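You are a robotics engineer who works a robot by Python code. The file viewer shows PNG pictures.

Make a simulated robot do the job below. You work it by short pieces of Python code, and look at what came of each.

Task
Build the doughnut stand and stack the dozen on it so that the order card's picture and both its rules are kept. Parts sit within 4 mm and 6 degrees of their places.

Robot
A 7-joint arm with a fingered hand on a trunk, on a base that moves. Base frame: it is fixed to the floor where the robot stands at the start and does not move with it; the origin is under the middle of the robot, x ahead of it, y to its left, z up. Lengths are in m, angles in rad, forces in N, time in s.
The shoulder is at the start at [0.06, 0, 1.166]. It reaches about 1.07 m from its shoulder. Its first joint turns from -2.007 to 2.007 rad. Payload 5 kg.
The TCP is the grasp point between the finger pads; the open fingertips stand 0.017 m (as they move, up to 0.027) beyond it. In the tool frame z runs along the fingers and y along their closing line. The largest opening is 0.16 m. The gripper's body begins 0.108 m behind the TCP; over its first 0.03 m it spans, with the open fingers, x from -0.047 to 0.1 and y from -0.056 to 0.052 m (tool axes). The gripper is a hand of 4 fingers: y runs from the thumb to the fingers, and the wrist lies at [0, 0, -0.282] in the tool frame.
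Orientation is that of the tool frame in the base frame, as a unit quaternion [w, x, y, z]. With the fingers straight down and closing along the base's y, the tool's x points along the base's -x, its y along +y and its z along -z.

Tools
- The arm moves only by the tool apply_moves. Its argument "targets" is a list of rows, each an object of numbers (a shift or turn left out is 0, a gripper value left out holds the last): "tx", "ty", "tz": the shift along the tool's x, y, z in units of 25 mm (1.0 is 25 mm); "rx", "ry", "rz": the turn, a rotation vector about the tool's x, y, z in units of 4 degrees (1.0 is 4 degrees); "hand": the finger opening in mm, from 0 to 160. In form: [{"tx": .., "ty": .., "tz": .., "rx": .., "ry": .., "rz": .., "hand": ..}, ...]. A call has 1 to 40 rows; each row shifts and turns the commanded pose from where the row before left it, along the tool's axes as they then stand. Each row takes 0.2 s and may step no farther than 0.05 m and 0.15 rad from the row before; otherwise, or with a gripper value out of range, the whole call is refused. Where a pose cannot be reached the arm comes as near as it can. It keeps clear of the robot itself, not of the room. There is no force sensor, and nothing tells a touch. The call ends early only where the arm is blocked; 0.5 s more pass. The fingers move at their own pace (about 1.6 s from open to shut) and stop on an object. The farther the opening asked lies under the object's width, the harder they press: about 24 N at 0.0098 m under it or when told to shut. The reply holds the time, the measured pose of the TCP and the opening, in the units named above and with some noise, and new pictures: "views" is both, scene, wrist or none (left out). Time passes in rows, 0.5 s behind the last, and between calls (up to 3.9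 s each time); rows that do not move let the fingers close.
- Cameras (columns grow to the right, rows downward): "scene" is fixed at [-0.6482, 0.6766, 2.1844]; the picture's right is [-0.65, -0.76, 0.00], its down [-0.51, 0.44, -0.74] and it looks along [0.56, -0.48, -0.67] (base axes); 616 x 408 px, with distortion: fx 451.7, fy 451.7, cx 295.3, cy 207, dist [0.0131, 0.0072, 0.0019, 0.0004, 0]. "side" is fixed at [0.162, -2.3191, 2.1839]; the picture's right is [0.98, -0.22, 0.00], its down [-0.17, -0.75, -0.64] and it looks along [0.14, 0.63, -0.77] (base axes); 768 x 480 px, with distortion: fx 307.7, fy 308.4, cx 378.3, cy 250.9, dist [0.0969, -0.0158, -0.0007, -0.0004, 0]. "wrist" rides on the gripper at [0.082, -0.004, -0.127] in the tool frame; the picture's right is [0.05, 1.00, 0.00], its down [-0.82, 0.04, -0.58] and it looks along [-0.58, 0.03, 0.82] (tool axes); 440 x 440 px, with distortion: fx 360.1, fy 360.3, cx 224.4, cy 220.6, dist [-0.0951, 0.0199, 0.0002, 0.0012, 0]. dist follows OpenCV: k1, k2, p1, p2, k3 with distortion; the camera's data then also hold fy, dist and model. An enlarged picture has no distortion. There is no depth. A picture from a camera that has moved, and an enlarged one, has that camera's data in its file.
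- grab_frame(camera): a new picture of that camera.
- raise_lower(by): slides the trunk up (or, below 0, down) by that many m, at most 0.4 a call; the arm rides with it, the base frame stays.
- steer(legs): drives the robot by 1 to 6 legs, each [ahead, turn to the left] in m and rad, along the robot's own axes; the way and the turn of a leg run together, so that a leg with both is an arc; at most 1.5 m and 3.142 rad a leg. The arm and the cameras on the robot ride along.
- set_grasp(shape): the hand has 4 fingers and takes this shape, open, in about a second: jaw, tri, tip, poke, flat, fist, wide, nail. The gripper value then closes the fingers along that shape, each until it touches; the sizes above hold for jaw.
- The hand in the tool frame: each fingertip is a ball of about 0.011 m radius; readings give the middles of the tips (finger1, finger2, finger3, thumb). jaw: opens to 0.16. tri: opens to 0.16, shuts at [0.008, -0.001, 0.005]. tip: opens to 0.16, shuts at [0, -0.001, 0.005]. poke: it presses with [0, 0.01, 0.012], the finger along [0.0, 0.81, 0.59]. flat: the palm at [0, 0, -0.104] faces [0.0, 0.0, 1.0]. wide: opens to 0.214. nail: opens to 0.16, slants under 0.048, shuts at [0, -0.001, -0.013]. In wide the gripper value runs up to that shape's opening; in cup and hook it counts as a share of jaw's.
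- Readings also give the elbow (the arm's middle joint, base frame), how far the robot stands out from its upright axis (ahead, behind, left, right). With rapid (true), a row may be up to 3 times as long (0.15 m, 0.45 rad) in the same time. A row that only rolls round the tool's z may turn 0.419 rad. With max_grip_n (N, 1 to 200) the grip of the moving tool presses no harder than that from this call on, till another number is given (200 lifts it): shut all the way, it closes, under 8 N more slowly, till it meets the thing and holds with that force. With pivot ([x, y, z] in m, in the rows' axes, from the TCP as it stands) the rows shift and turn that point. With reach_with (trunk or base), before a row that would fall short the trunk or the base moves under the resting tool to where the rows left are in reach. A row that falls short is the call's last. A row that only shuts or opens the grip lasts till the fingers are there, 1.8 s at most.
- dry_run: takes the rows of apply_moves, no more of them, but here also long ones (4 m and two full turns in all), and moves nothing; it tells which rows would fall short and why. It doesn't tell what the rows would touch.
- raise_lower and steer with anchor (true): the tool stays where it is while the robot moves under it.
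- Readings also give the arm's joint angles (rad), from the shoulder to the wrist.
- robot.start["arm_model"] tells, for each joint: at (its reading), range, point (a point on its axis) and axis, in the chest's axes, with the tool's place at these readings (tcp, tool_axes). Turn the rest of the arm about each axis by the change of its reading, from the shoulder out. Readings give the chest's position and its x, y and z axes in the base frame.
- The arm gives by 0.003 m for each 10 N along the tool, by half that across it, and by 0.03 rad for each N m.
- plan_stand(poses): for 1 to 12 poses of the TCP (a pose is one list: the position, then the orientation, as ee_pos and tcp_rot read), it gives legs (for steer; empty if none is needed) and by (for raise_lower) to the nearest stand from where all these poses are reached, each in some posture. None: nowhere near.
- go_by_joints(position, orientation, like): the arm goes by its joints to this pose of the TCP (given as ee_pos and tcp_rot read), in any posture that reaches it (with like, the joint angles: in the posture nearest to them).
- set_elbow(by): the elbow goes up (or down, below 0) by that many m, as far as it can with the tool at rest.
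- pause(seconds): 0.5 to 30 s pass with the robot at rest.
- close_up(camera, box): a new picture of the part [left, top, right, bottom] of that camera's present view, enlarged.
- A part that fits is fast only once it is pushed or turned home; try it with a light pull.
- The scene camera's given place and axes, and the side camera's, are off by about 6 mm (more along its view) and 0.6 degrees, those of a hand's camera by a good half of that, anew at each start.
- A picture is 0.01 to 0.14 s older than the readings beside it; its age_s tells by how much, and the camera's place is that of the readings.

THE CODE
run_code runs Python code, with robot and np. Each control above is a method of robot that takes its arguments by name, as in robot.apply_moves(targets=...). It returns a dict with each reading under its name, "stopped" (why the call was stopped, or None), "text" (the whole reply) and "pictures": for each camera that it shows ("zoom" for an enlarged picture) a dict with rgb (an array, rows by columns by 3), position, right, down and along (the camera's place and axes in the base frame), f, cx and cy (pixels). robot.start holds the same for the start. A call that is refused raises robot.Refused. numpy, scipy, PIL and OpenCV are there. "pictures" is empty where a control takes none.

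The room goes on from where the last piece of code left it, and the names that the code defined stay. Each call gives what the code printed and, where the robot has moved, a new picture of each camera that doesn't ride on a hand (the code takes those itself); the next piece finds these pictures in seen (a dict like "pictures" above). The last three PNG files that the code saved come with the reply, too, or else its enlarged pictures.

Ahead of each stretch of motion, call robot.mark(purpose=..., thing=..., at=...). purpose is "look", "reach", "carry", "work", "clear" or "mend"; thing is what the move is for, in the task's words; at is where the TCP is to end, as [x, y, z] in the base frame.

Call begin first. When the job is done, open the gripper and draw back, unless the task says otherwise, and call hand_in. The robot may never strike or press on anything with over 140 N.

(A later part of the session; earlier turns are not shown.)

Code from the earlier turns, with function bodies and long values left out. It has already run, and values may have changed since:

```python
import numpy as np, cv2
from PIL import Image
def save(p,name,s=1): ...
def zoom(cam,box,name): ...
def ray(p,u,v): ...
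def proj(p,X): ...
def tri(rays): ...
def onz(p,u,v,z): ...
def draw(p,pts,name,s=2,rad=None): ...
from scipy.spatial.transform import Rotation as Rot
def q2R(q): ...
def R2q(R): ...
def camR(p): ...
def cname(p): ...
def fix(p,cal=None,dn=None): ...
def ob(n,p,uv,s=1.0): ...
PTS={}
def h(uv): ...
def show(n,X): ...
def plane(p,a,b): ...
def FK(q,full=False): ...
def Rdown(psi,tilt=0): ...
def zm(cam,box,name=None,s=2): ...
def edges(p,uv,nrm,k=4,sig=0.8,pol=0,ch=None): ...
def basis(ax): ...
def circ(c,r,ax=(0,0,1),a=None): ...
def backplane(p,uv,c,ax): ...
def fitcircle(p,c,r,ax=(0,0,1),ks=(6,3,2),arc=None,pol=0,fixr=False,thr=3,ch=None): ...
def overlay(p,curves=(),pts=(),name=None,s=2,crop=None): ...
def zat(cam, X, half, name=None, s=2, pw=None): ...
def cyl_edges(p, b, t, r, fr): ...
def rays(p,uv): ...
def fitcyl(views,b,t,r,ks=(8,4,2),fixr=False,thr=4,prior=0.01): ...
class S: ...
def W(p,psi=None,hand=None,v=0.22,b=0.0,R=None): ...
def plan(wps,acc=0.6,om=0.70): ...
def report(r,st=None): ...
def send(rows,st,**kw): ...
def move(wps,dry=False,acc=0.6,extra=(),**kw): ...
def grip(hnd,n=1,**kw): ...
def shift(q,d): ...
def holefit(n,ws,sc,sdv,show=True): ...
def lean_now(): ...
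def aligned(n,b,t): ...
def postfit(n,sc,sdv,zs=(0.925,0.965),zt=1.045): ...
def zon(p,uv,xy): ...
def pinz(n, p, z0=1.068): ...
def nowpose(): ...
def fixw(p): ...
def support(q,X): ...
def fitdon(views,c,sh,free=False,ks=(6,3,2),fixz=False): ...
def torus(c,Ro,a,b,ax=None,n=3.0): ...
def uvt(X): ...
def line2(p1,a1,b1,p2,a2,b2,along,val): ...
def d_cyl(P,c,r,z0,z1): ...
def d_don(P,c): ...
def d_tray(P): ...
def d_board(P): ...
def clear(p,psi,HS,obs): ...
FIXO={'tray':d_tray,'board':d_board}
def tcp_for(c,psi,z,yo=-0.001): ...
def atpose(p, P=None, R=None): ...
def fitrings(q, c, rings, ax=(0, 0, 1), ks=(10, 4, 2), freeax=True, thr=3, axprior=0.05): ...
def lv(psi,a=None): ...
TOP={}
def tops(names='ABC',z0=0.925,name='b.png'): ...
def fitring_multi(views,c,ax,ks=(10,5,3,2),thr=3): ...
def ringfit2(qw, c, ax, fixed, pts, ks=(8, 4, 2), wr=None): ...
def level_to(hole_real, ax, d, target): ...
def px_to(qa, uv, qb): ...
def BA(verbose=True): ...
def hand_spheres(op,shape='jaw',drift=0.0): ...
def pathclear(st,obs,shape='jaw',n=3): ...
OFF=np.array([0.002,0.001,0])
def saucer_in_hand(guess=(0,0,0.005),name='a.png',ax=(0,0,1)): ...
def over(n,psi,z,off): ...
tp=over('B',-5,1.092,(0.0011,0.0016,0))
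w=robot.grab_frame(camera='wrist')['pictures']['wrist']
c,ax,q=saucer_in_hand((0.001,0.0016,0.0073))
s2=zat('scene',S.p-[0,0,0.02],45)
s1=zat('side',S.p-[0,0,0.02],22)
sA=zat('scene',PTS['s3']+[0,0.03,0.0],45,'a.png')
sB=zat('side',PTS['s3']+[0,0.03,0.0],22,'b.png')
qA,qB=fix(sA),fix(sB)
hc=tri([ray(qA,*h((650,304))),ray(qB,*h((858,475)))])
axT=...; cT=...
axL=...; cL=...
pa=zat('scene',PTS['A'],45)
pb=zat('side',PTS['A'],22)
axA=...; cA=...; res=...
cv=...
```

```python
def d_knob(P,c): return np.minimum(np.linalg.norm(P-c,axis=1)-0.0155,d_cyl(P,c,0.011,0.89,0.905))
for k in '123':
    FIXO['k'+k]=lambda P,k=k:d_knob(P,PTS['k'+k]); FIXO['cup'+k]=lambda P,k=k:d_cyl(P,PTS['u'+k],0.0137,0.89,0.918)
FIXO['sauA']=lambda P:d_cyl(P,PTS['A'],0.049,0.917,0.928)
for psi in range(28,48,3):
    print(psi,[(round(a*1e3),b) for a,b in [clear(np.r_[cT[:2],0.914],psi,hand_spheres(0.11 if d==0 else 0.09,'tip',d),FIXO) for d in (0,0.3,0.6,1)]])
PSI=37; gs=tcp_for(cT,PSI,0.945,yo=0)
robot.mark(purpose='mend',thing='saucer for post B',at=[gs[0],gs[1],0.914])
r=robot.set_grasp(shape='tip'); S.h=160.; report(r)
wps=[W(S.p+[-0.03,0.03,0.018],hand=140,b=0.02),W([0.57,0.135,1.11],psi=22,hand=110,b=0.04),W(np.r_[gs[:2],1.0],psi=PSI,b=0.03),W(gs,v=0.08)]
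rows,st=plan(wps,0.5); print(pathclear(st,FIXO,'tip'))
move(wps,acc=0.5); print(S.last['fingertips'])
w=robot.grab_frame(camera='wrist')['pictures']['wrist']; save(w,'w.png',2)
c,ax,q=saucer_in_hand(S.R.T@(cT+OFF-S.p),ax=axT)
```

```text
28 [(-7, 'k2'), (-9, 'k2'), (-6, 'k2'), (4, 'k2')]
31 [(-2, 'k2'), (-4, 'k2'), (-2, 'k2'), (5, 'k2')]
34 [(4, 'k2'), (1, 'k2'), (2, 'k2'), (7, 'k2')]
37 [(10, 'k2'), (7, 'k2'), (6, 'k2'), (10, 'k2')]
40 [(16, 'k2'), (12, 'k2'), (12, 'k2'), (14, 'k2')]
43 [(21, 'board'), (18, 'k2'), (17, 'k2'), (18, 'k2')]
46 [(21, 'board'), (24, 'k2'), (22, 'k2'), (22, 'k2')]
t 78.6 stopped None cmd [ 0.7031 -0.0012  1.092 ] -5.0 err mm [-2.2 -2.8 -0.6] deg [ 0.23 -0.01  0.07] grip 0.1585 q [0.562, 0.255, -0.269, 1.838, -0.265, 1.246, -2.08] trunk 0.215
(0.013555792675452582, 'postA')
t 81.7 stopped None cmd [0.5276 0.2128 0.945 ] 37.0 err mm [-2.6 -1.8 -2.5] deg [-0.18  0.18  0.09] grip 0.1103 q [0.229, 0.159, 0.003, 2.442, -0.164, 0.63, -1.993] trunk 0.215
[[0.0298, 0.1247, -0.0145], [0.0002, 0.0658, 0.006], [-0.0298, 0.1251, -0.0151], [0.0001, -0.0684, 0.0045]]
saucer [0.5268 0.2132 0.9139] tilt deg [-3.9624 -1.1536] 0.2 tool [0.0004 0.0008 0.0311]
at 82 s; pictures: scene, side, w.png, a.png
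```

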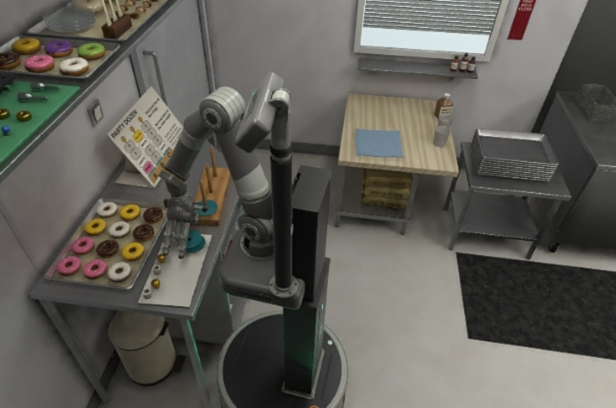

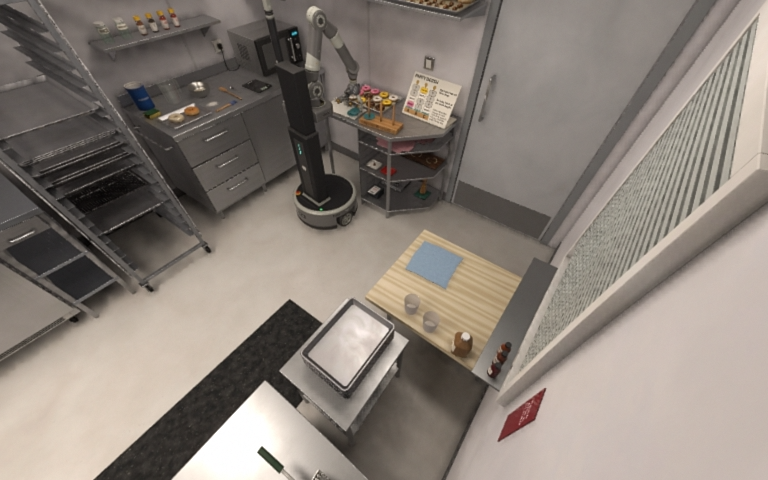

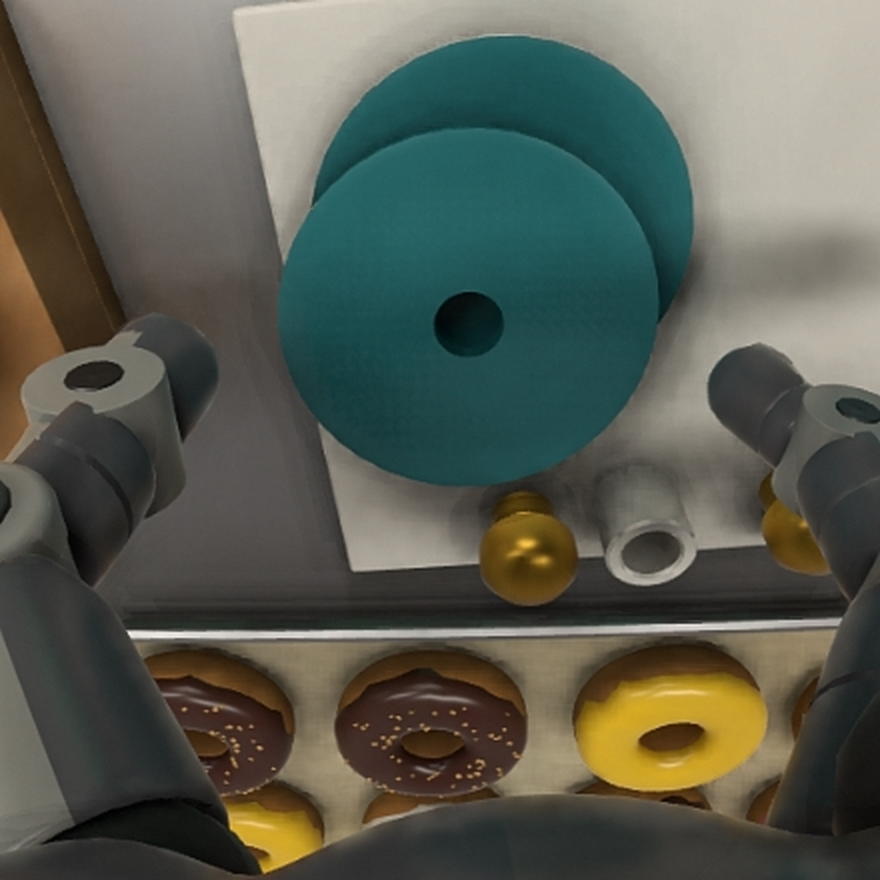

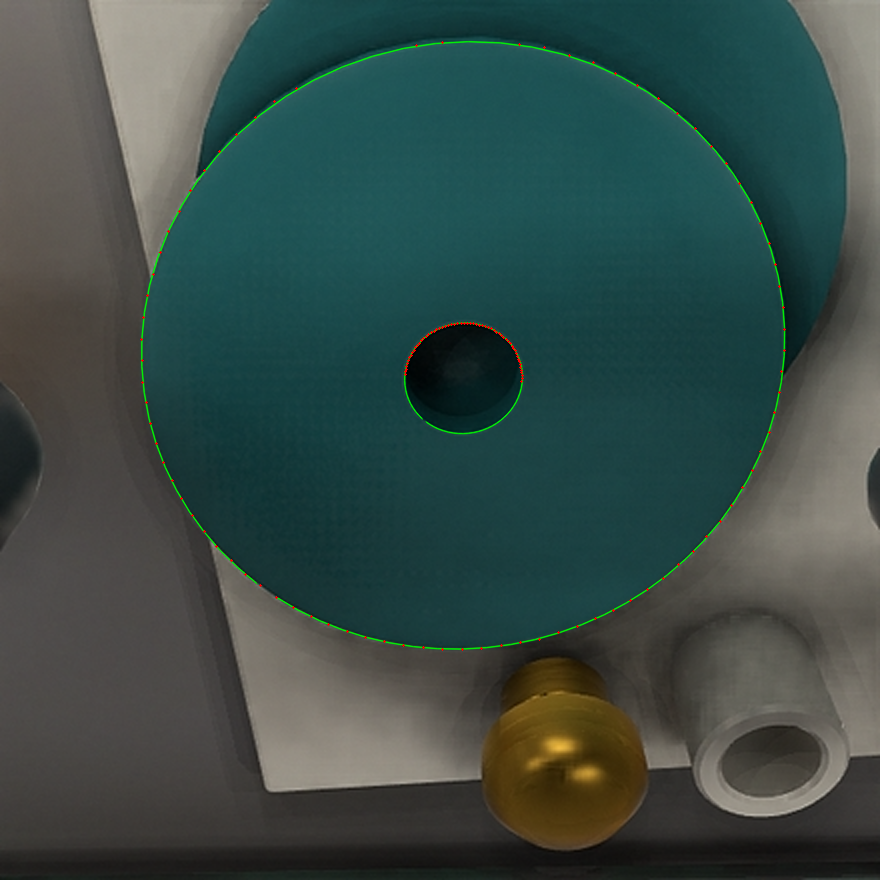

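```python
move([W(S.p+S.R@np.array([0.0004,0.0008,0.0300]),v=0.05)],acc=0.3)
c,ax,q=saucer_in_hand((0,0,0.0015),ax=axT)
tz=(S.R.T@(c-S.p))[2]; print(tz)
assert -0.002<tz<0.0035
grip(0,max_grip_n=14)
c,ax,q=saucer_in_hand((0,0,0.0015),ax=axT)
w=robot.grab_frame(camera='wrist')['pictures']['wrist']; save(w,'w.png',2)
s1=zat('side',S.p+[0,0,0.02],22,'b.png')
```

```text
t 82.9 stopped None cmd [0.5268 0.2132 0.915 ] 37.0 err mm [-2.3 -0.7 -0.6] deg [-0.18  0.18  0.09] grip 0.1102 q [0.229, 0.237, 0.005, 2.452, -0.14, 0.529, -1.962] trunk 0.215
saucer [0.526  0.2126 0.9121] tilt deg [-3.8196 -1.1632] 0.17 tool [0.001  0.0001 0.0029]
0.0029130877772653996
t 84.8 stopped None cmd [0.5268 0.2132 0.915 ] 37.0 err mm [-2.7 -0.8 -0.4] deg [-0.18  0.18  0.09] grip 0.0886 q [0.229, 0.236, 0.007, 2.452, -0.138, 0.529, -1.962] trunk 0.215
tips [[0.03, 0.1219, -0.0122], [0.0005, 0.0554, 0.0056], [-0.0297, 0.1224, -0.0115], [-0.0003, -0.0559, 0.0038]]
saucer [0.5249 0.2137 0.9117] tilt deg [-3.4968 -1.5331] 0.2 tool [0.0013 0.0016 0.0033]
at 85 s; pictures: scene, side, a.png, w.png, b.png
```

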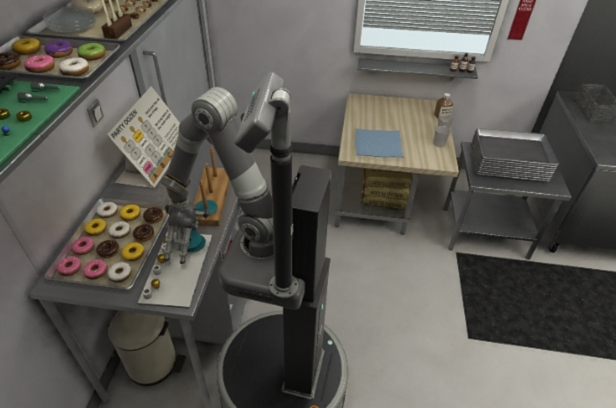

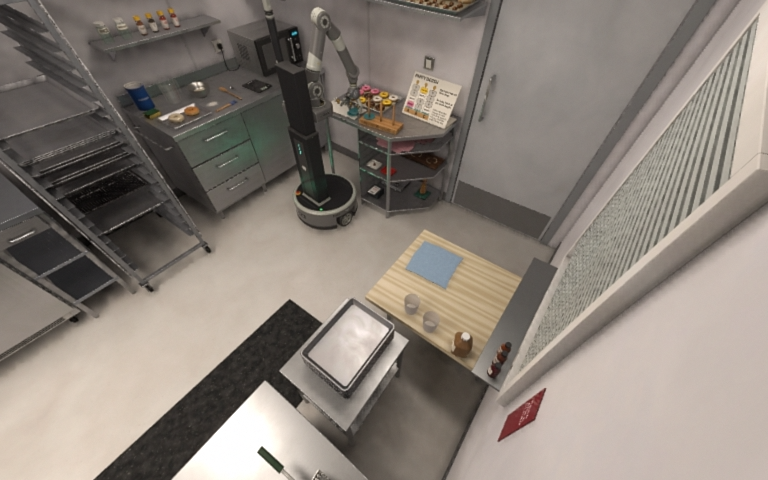

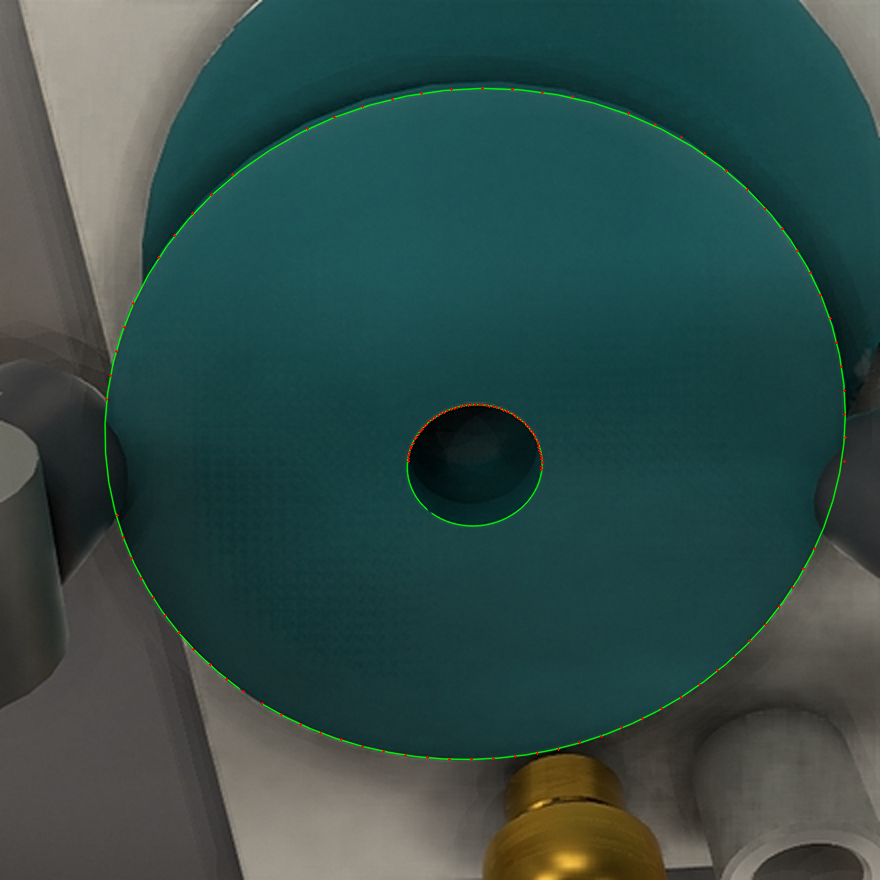

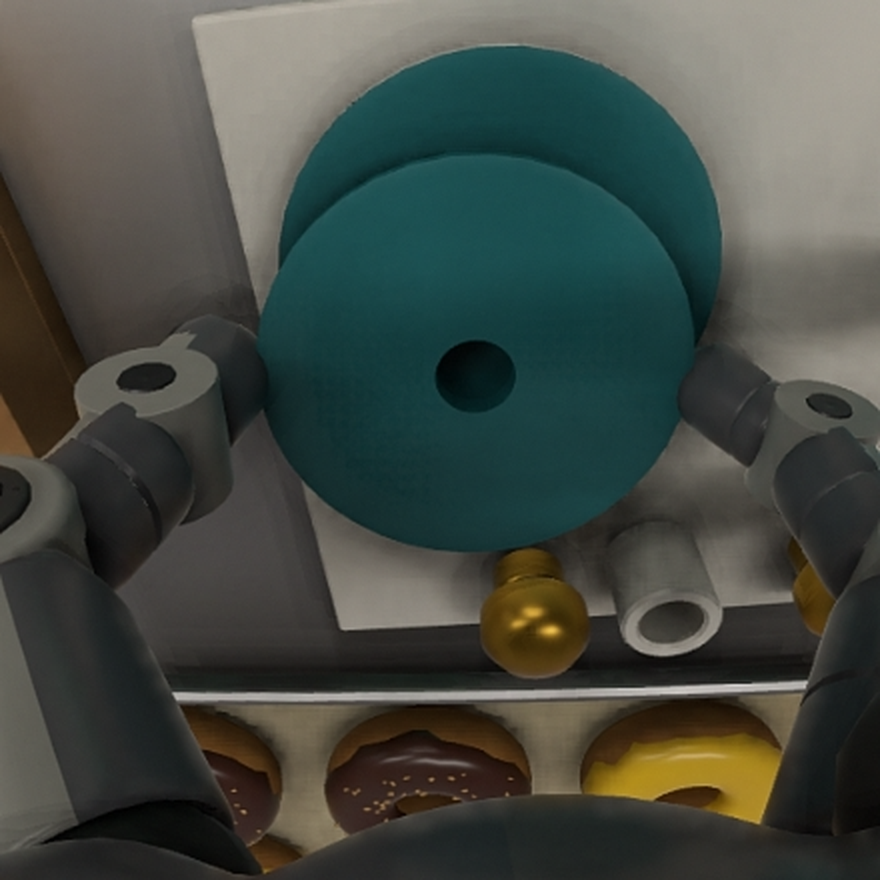

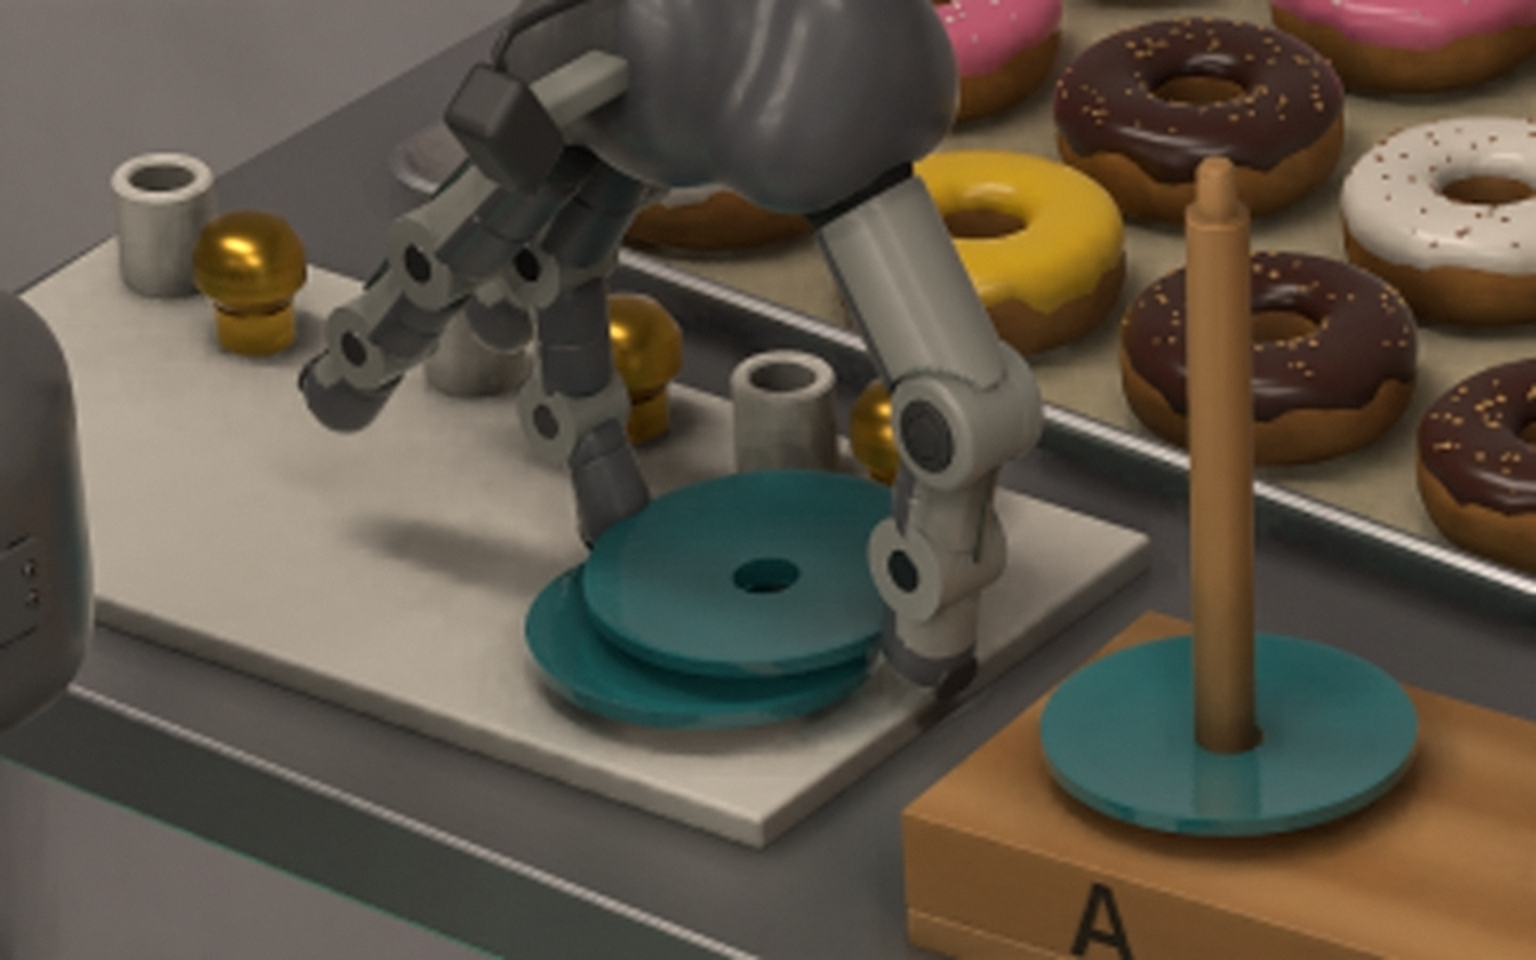

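```python
robot.mark(purpose='carry',thing='saucer for post B',at=[TOP['B'][0],TOP['B'][1],0.97])
move([W(S.p+[0,0,0.04],v=0.06)],acc=0.25); print(S.last['fingertips'])
c,ax,q=saucer_in_hand((0.001,0.0016,0.0033),ax=ax)
w=robot.grab_frame(camera='wrist')['pictures']['wrist']; save(w,'w.png',2)
```

```text
t 86.3 stopped None cmd [0.5268 0.2132 0.955 ] 37.0 err mm [-1.8 -0.6  1.2] deg [-0.18  0.18  0.09] grip 0.0948 q [0.232, 0.129, 0.009, 2.435, -0.176, 0.674, -2.002] trunk 0.215
[[0.03, 0.0993, 0.0027], [0.0005, 0.0554, 0.0056], [-0.0299, 0.0948, 0.0037], [-0.0007, -0.0537, 0.0036]]
saucer [0.5248 0.2138 0.9515] tilt deg [-3.549  -1.5951] 0.15 tool [0.0013 0.0017 0.0035]
at 86 s; pictures: scene, side, a.png, w.png
```

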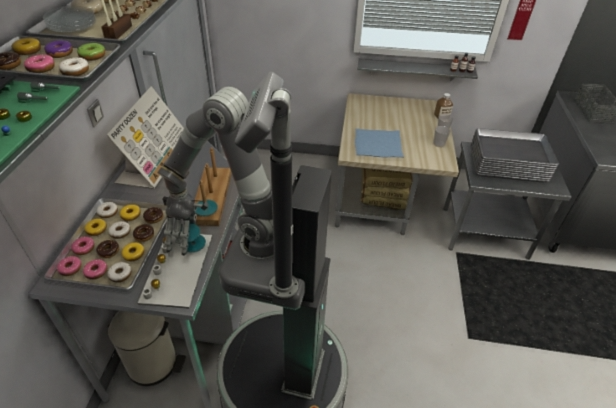

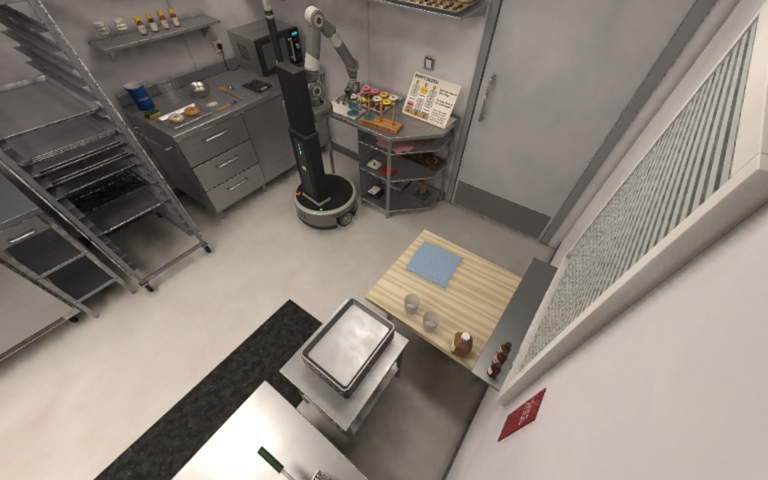

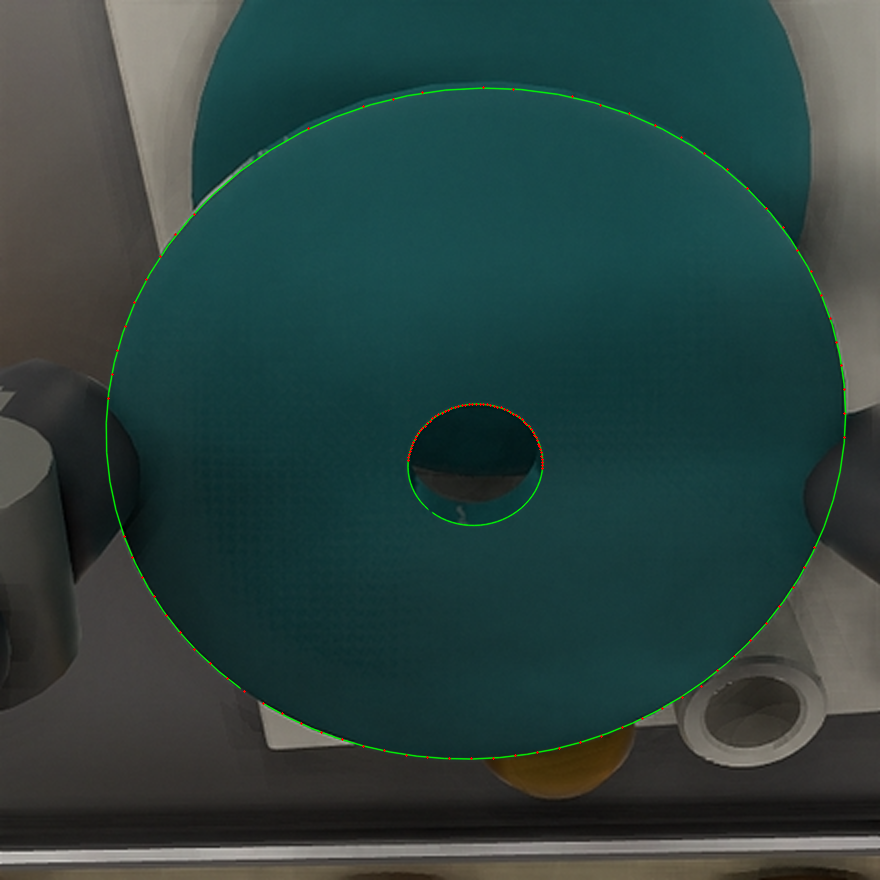

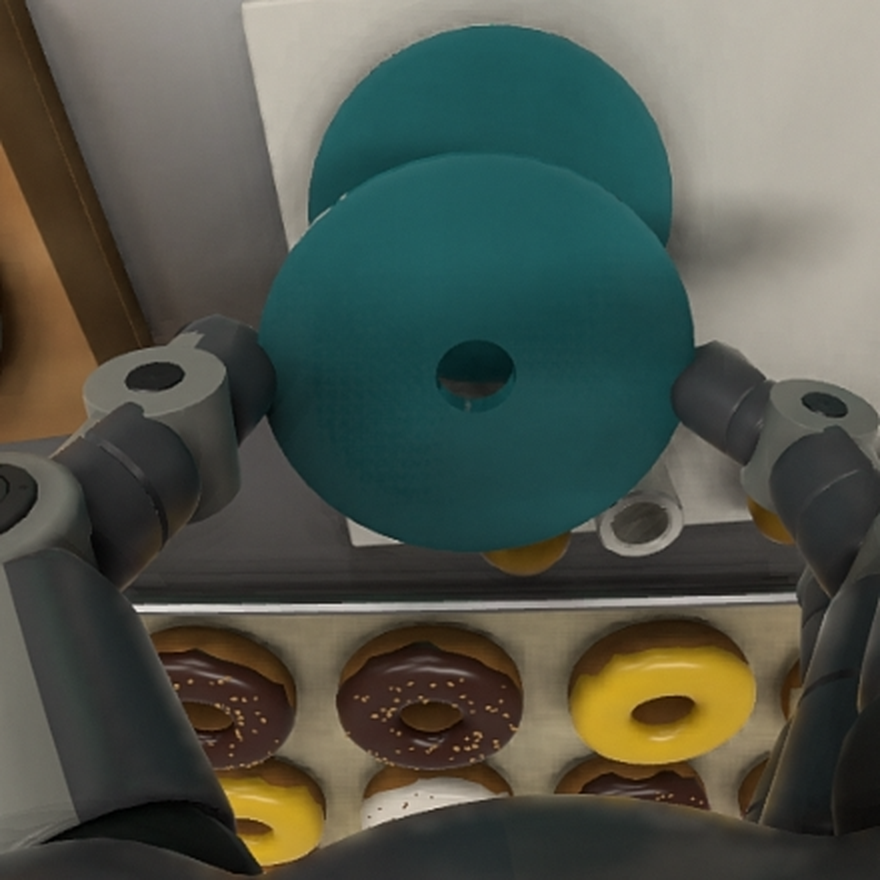

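```python
def held_pose(n,psi,zhole,hole_t,ax_t,off=None):
    # commanded pose with the held ring level and its hole over post n
    R0=Rdown(psi); a=R0@ax_t; rv=np.cross(a,[0,0,1.]); rv=rv/max(np.linalg.norm(rv),1e-9)*np.arccos(min(a[2],1)); R=Rot.from_rotvec(rv).as_matrix()@R0
    return np.r_[TOP[n][:2],zhole]+(OFF if off is None else off)-R@hole_t,rv
hole_t=S.R.T@(c-0.003*ax-S.p); ax_t=S.R.T@ax
tp,lean=held_pose('B',-5,1.081,hole_t,ax_t,np.array([0.0015,0.0022,0])); print(tp,lean)
wps=[W([0.535,0.205,1.07],psi=30,v=0.16,b=0.04),W(np.r_[tp[:2]+[-0.125,0.14],1.112],psi=20,v=0.16,b=0.04),W(np.r_[tp[:2],1.112],psi=-5,R=lean,v=0.16,b=0.018),W(tp,v=0.05)]
rows,st=plan(wps,0.3); print(pathclear(st,FIXO,'tip'))
move(wps,acc=0.3); print(S.last['fingertips'])
w=robot.grab_frame(camera='wrist')['pictures']['wrist']; save(w,'w.png',2)
c,ax,q=saucer_in_hand(hole_t-[0,0,0.003])
s2=zat('scene',S.p-[0,0,0.02],45); s1=zat('side',S.p-[0,0,0.02],22)
cv=[circ(c,0.048,ax),circ(np.r_[TOP['B'][:2],1.068],0.0035)]
Image.fromarray(np.hstack([overlay(fix(s2),cv,s=2,crop=(c,330)),overlay(fix(s1),cv,s=1.3,crop=(c,330))])).save('b.png')
```

```text
[ 0.7029 -0.0002  1.0873] [ 0.0208  0.0647 -0.    ]
(0.007274894334249642, 'postB')
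t 89.9 stopped None cmd [ 0.7029 -0.0002  1.0873] -5.0 err mm [-1.3 -2.   1.5] deg [ 0.11  0.02 -0.17] grip 0.1032 q [0.545, 0.307, -0.298, 1.777, -0.272, 1.347, -2.133] trunk 0.215
[[0.0299, 0.099, 0.0036], [0.0005, 0.0554, 0.0056], [-0.0299, 0.0948, 0.0037], [-0.0003, -0.0548, 0.0041]]
saucer [0.7018 0.0017 1.0847] tilt deg [0.1865 0.8795] 0.19 tool [0.0011 0.0018 0.0027]
at 90 s; pictures: scene, side, w.png, a.png, b.png
```

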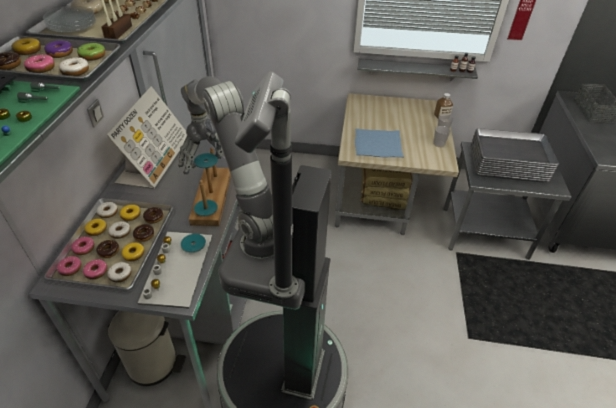

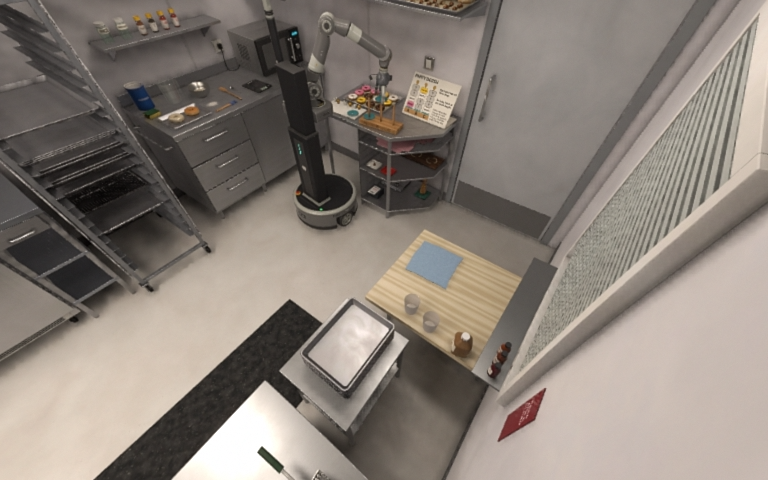

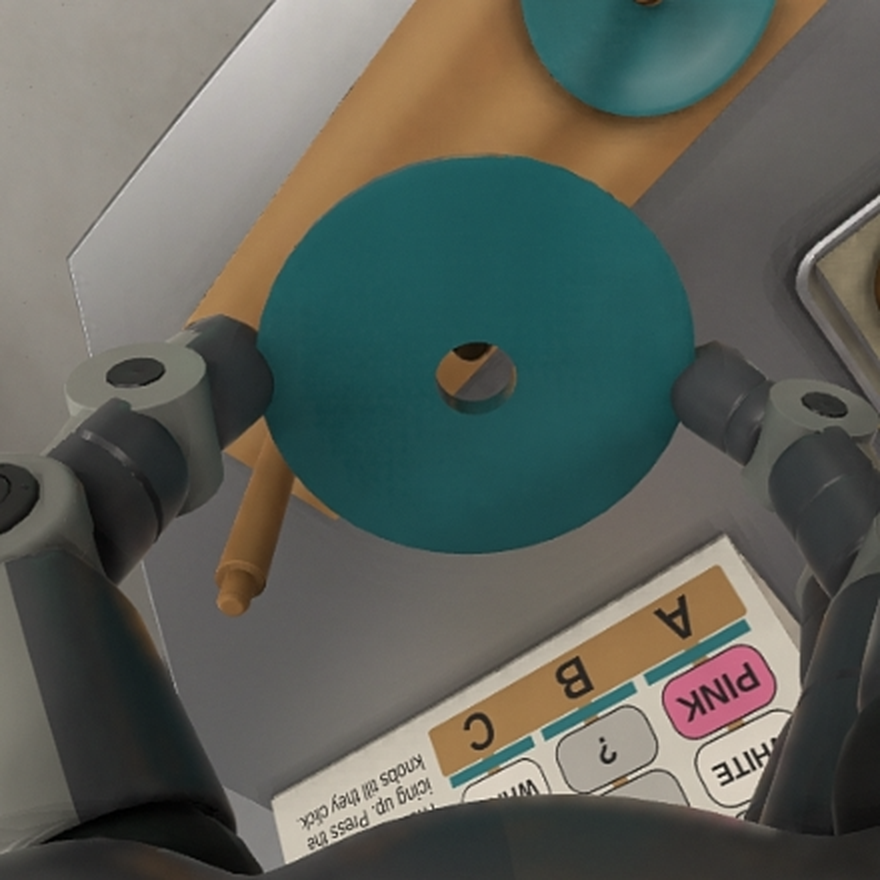

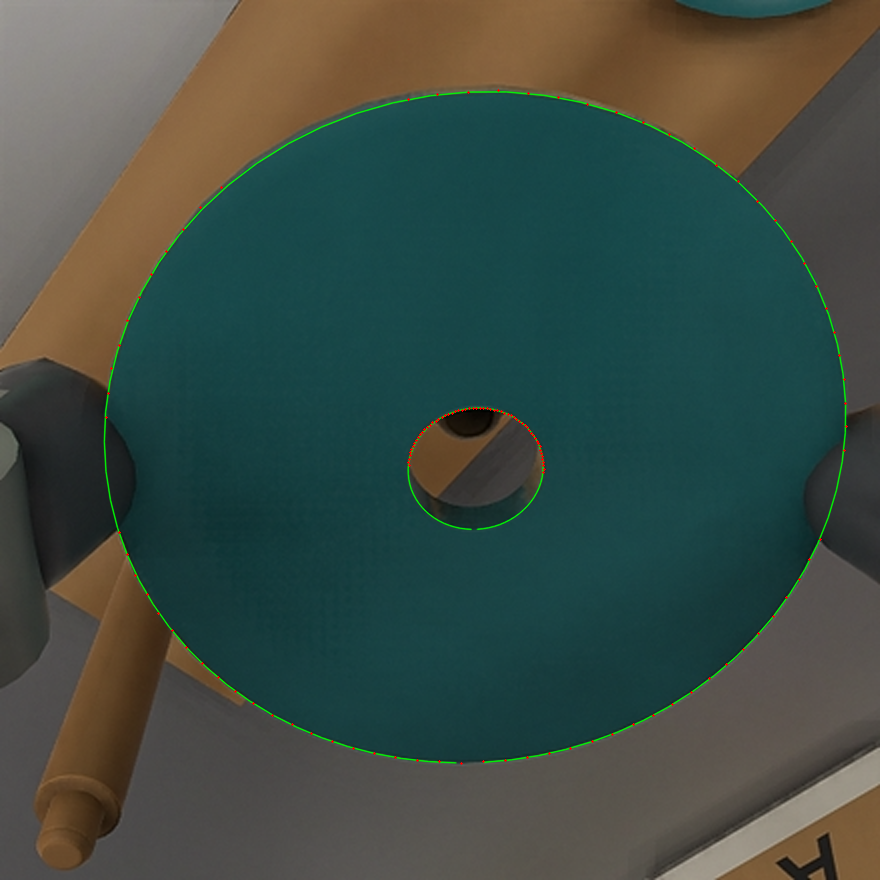

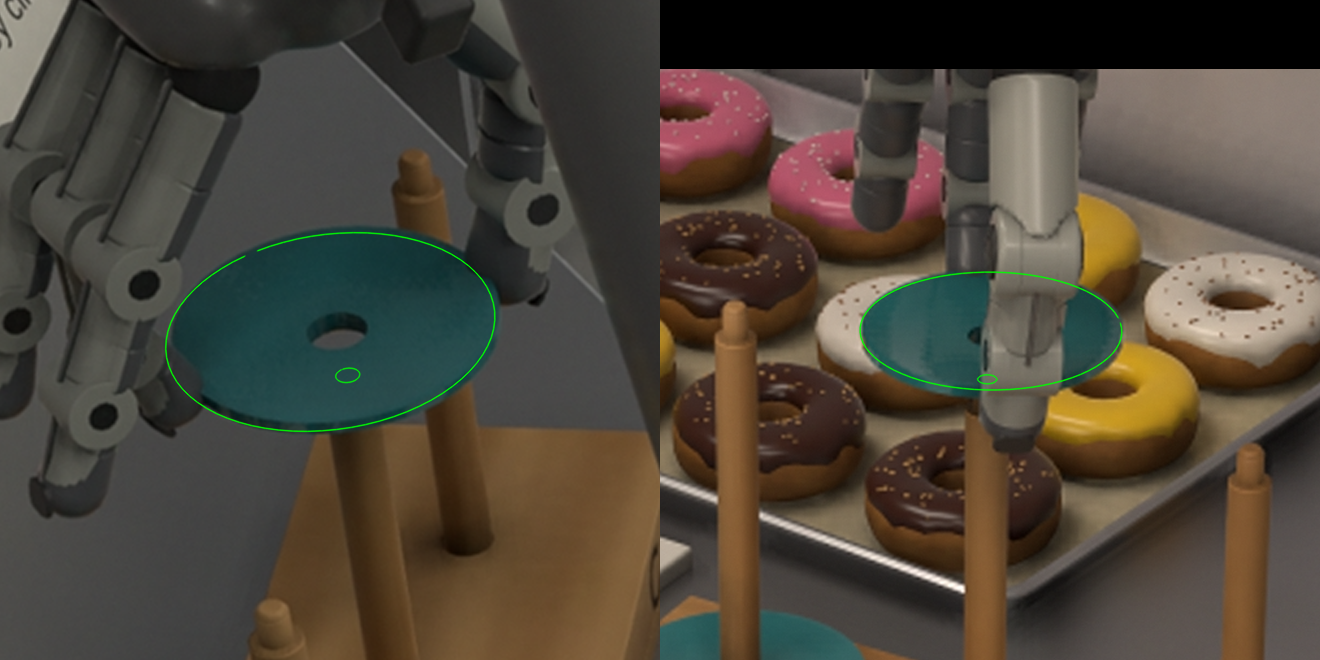

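```python
pinB=np.r_[TOP['B'][:2],1.0677]; pinC=np.r_[TOP['C'][:2],1.0677]
c1_,ax1,d1,res=ringfit2(q,c,ax,[fix(s2),fix(s1)],[(pinB,np.array(h((468,417))),1.0),(pinC,np.array(h((64,852))),0.7)],wr=[(0.048,0,None),(0.009,-0.003,[(85,265)])])
print(c1_,np.degrees(ax1[:2]),d1*1e3,res,'hole-pin',(c1_-0.003*ax1-pinB)*1e3)
P,lean=level_to(c1_-0.003*ax1,ax1,d1,pinB-[0,0,0.0005])
move([W(P,R=lean,v=0.03)],acc=0.25)
def pin_check(pin,name='a.png'):
    c,ax,q=saucer_in_hand(hole_t-[0,0,0.003],name=None)
    wz=zm('wrist',[200,150,275,225]); qz=atpose(wz); s2=zat('scene',pin,45); s1=zat('side',pin,22)
    cf,axf,E,res=fitring_multi([(fix(s2),[(0.048,0,None)]),(fix(s1),[(0.048,0,None)])],pin+[0,0,0.0025],ax,ks=(5,3,2))
    print('fixed cams: hole-pin',(cf-0.003*axf-pin)*1e3,np.degrees(axf[:2]),res)
    hole=c-0.003*ax
    overlay(qz,[circ(hole,0.009,ax),circ(np.r_[hole[:2],hole[2]+(pin[2]-cf[2]+0.003)],0.0035)],name=name)
    cv=[circ(cf,0.048,axf),circ(cf-0.003*axf,0.009,axf),circ(pin,0.0035)]
    Image.fromarray(np.hstack([overlay(fix(s2),cv,s=2,crop=(pin,330)),overlay(fix(s1),cv,s=1.3,crop=(pin,330))])).save('b.png')
    return hole,qz,hole[2]+(pin[2]-cf[2]+0.003)
hole,qz,zp=pin_check(pinB)
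```

```text
[ 0.7017 -0.0005  1.0848] [-1.8563 -0.3256] [-0.2143 -2.1812  0.3853] 0.31033664060184335 hole-pin [ 1.6977  0.0477 14.1054]
t 90.9 stopped None cmd [ 0.7014 -0.0002  1.0727] -5.0 err mm [-0.7 -2.9  1. ] deg [ 0.06  0.02 -0.14] grip 0.1032 q [0.578, 0.337, -0.255, 1.775, -0.291, 1.342, -2.112] trunk 0.215
saucer [0.7002 0.0017 1.0702] tilt deg [2.1197 1.126 ] 0.19 tool [0.0011 0.0017 0.0026]
fixed cams: hole-pin [-0.1427 -0.1085  0.1611] [2.111  1.1293] 0.22715240941939863
at 91 s; pictures: scene, side, a.png, b.png
```

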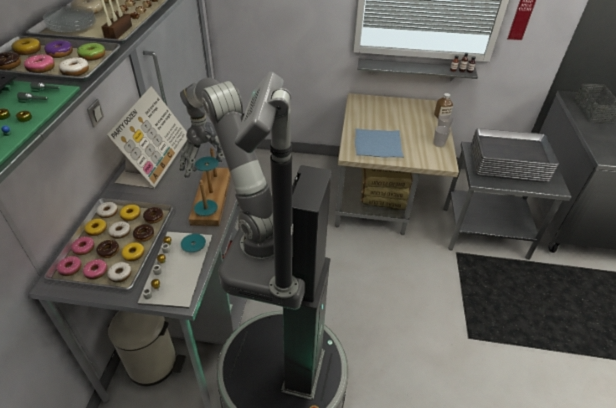

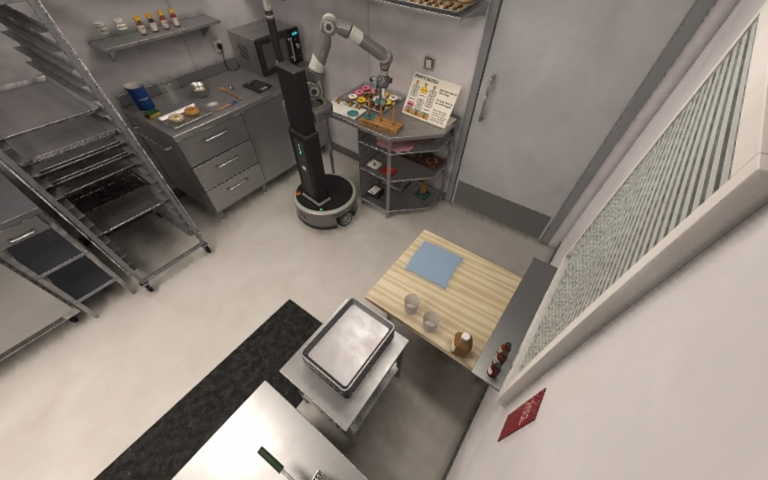

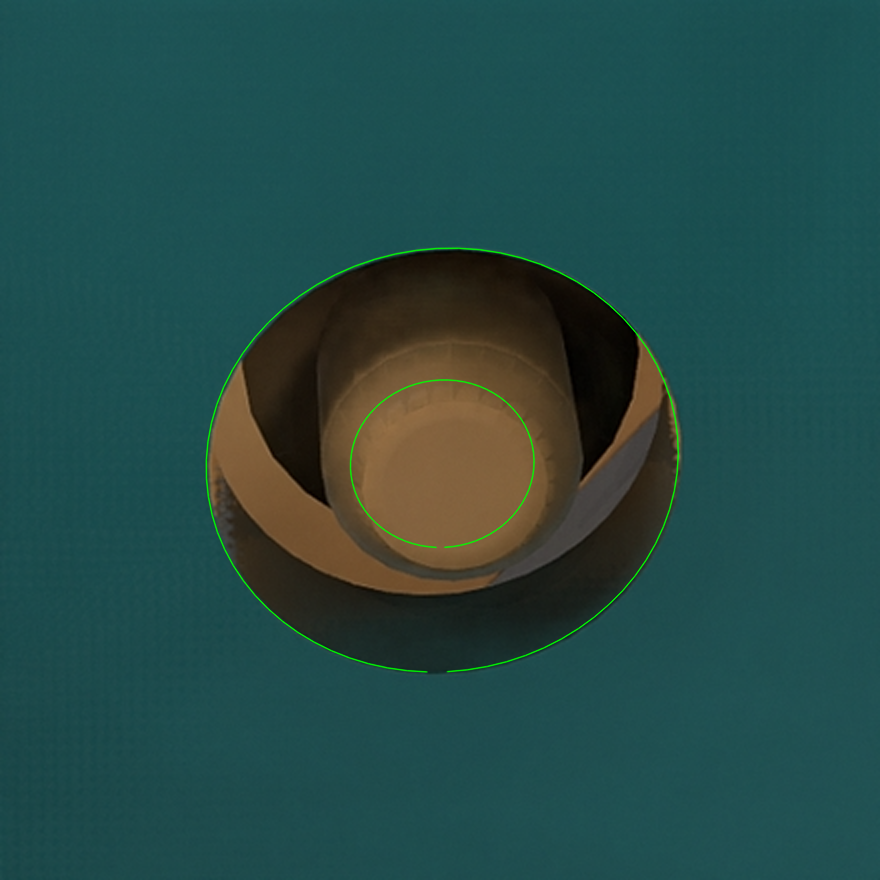

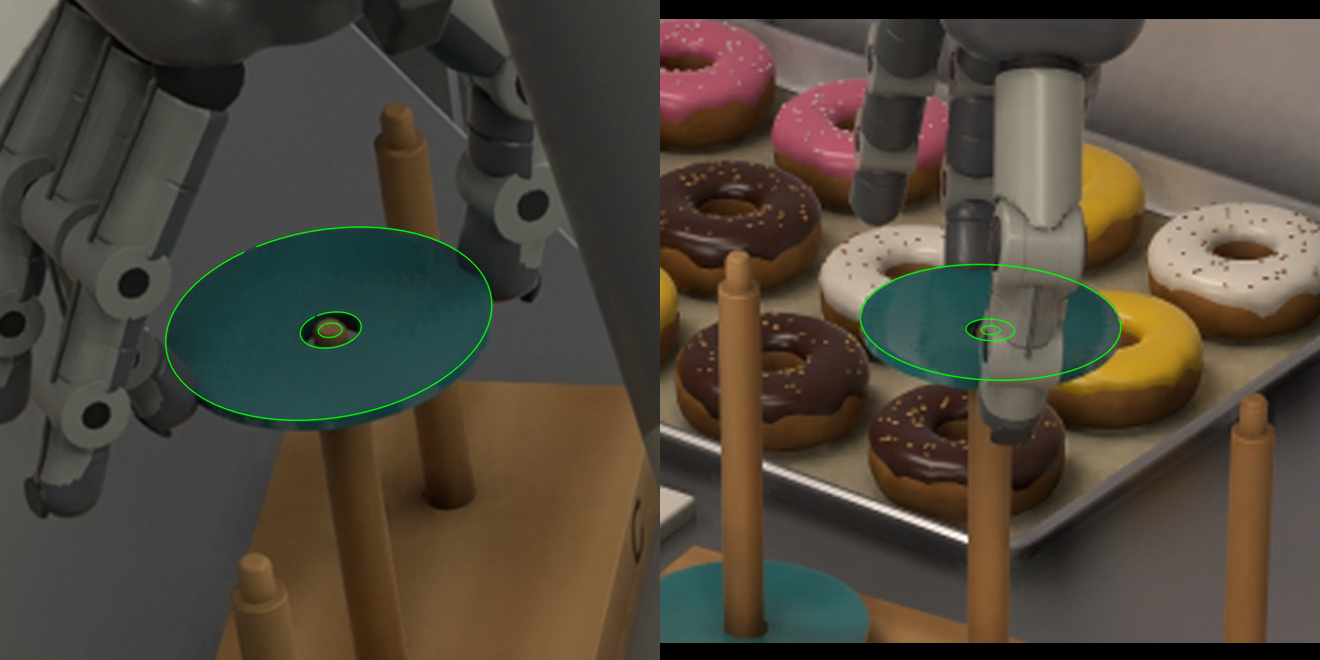

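```python
xy=S.p[:2]+[0.0005,0.0005]; z0=S.p[2]
move([W(np.r_[xy,z0-0.002],v=0.012,b=0.001),W(np.r_[xy,z0-0.013],v=0.018,b=0.002),W(np.r_[xy+[0,-0.0006],0.9685],v=0.07)],acc=0.25)
print(S.last['fingertips'])
w=robot.grab_frame(camera='wrist')['pictures']['wrist']; save(w,'w.png',2)
s2=zat('scene',pinB-[0,0,0.06],55,'b.png')
```

```text
t 93.5 stopped None cmd [ 0.7019 -0.0003  0.9685] -5.0 err mm [-0.4 -2.   0.3] deg [ 0.06  0.02 -0.14] grip 0.1032 q [0.602, 0.48, -0.227, 1.864, -0.159, 1.065, -2.051] trunk 0.215
[[0.0299, 0.099, 0.0036], [0.0005, 0.0554, 0.0056], [-0.0299, 0.0948, 0.0037], [-0.0003, -0.0548, 0.0041]]
at 94 s; pictures: scene, side, w.png, b.png
```

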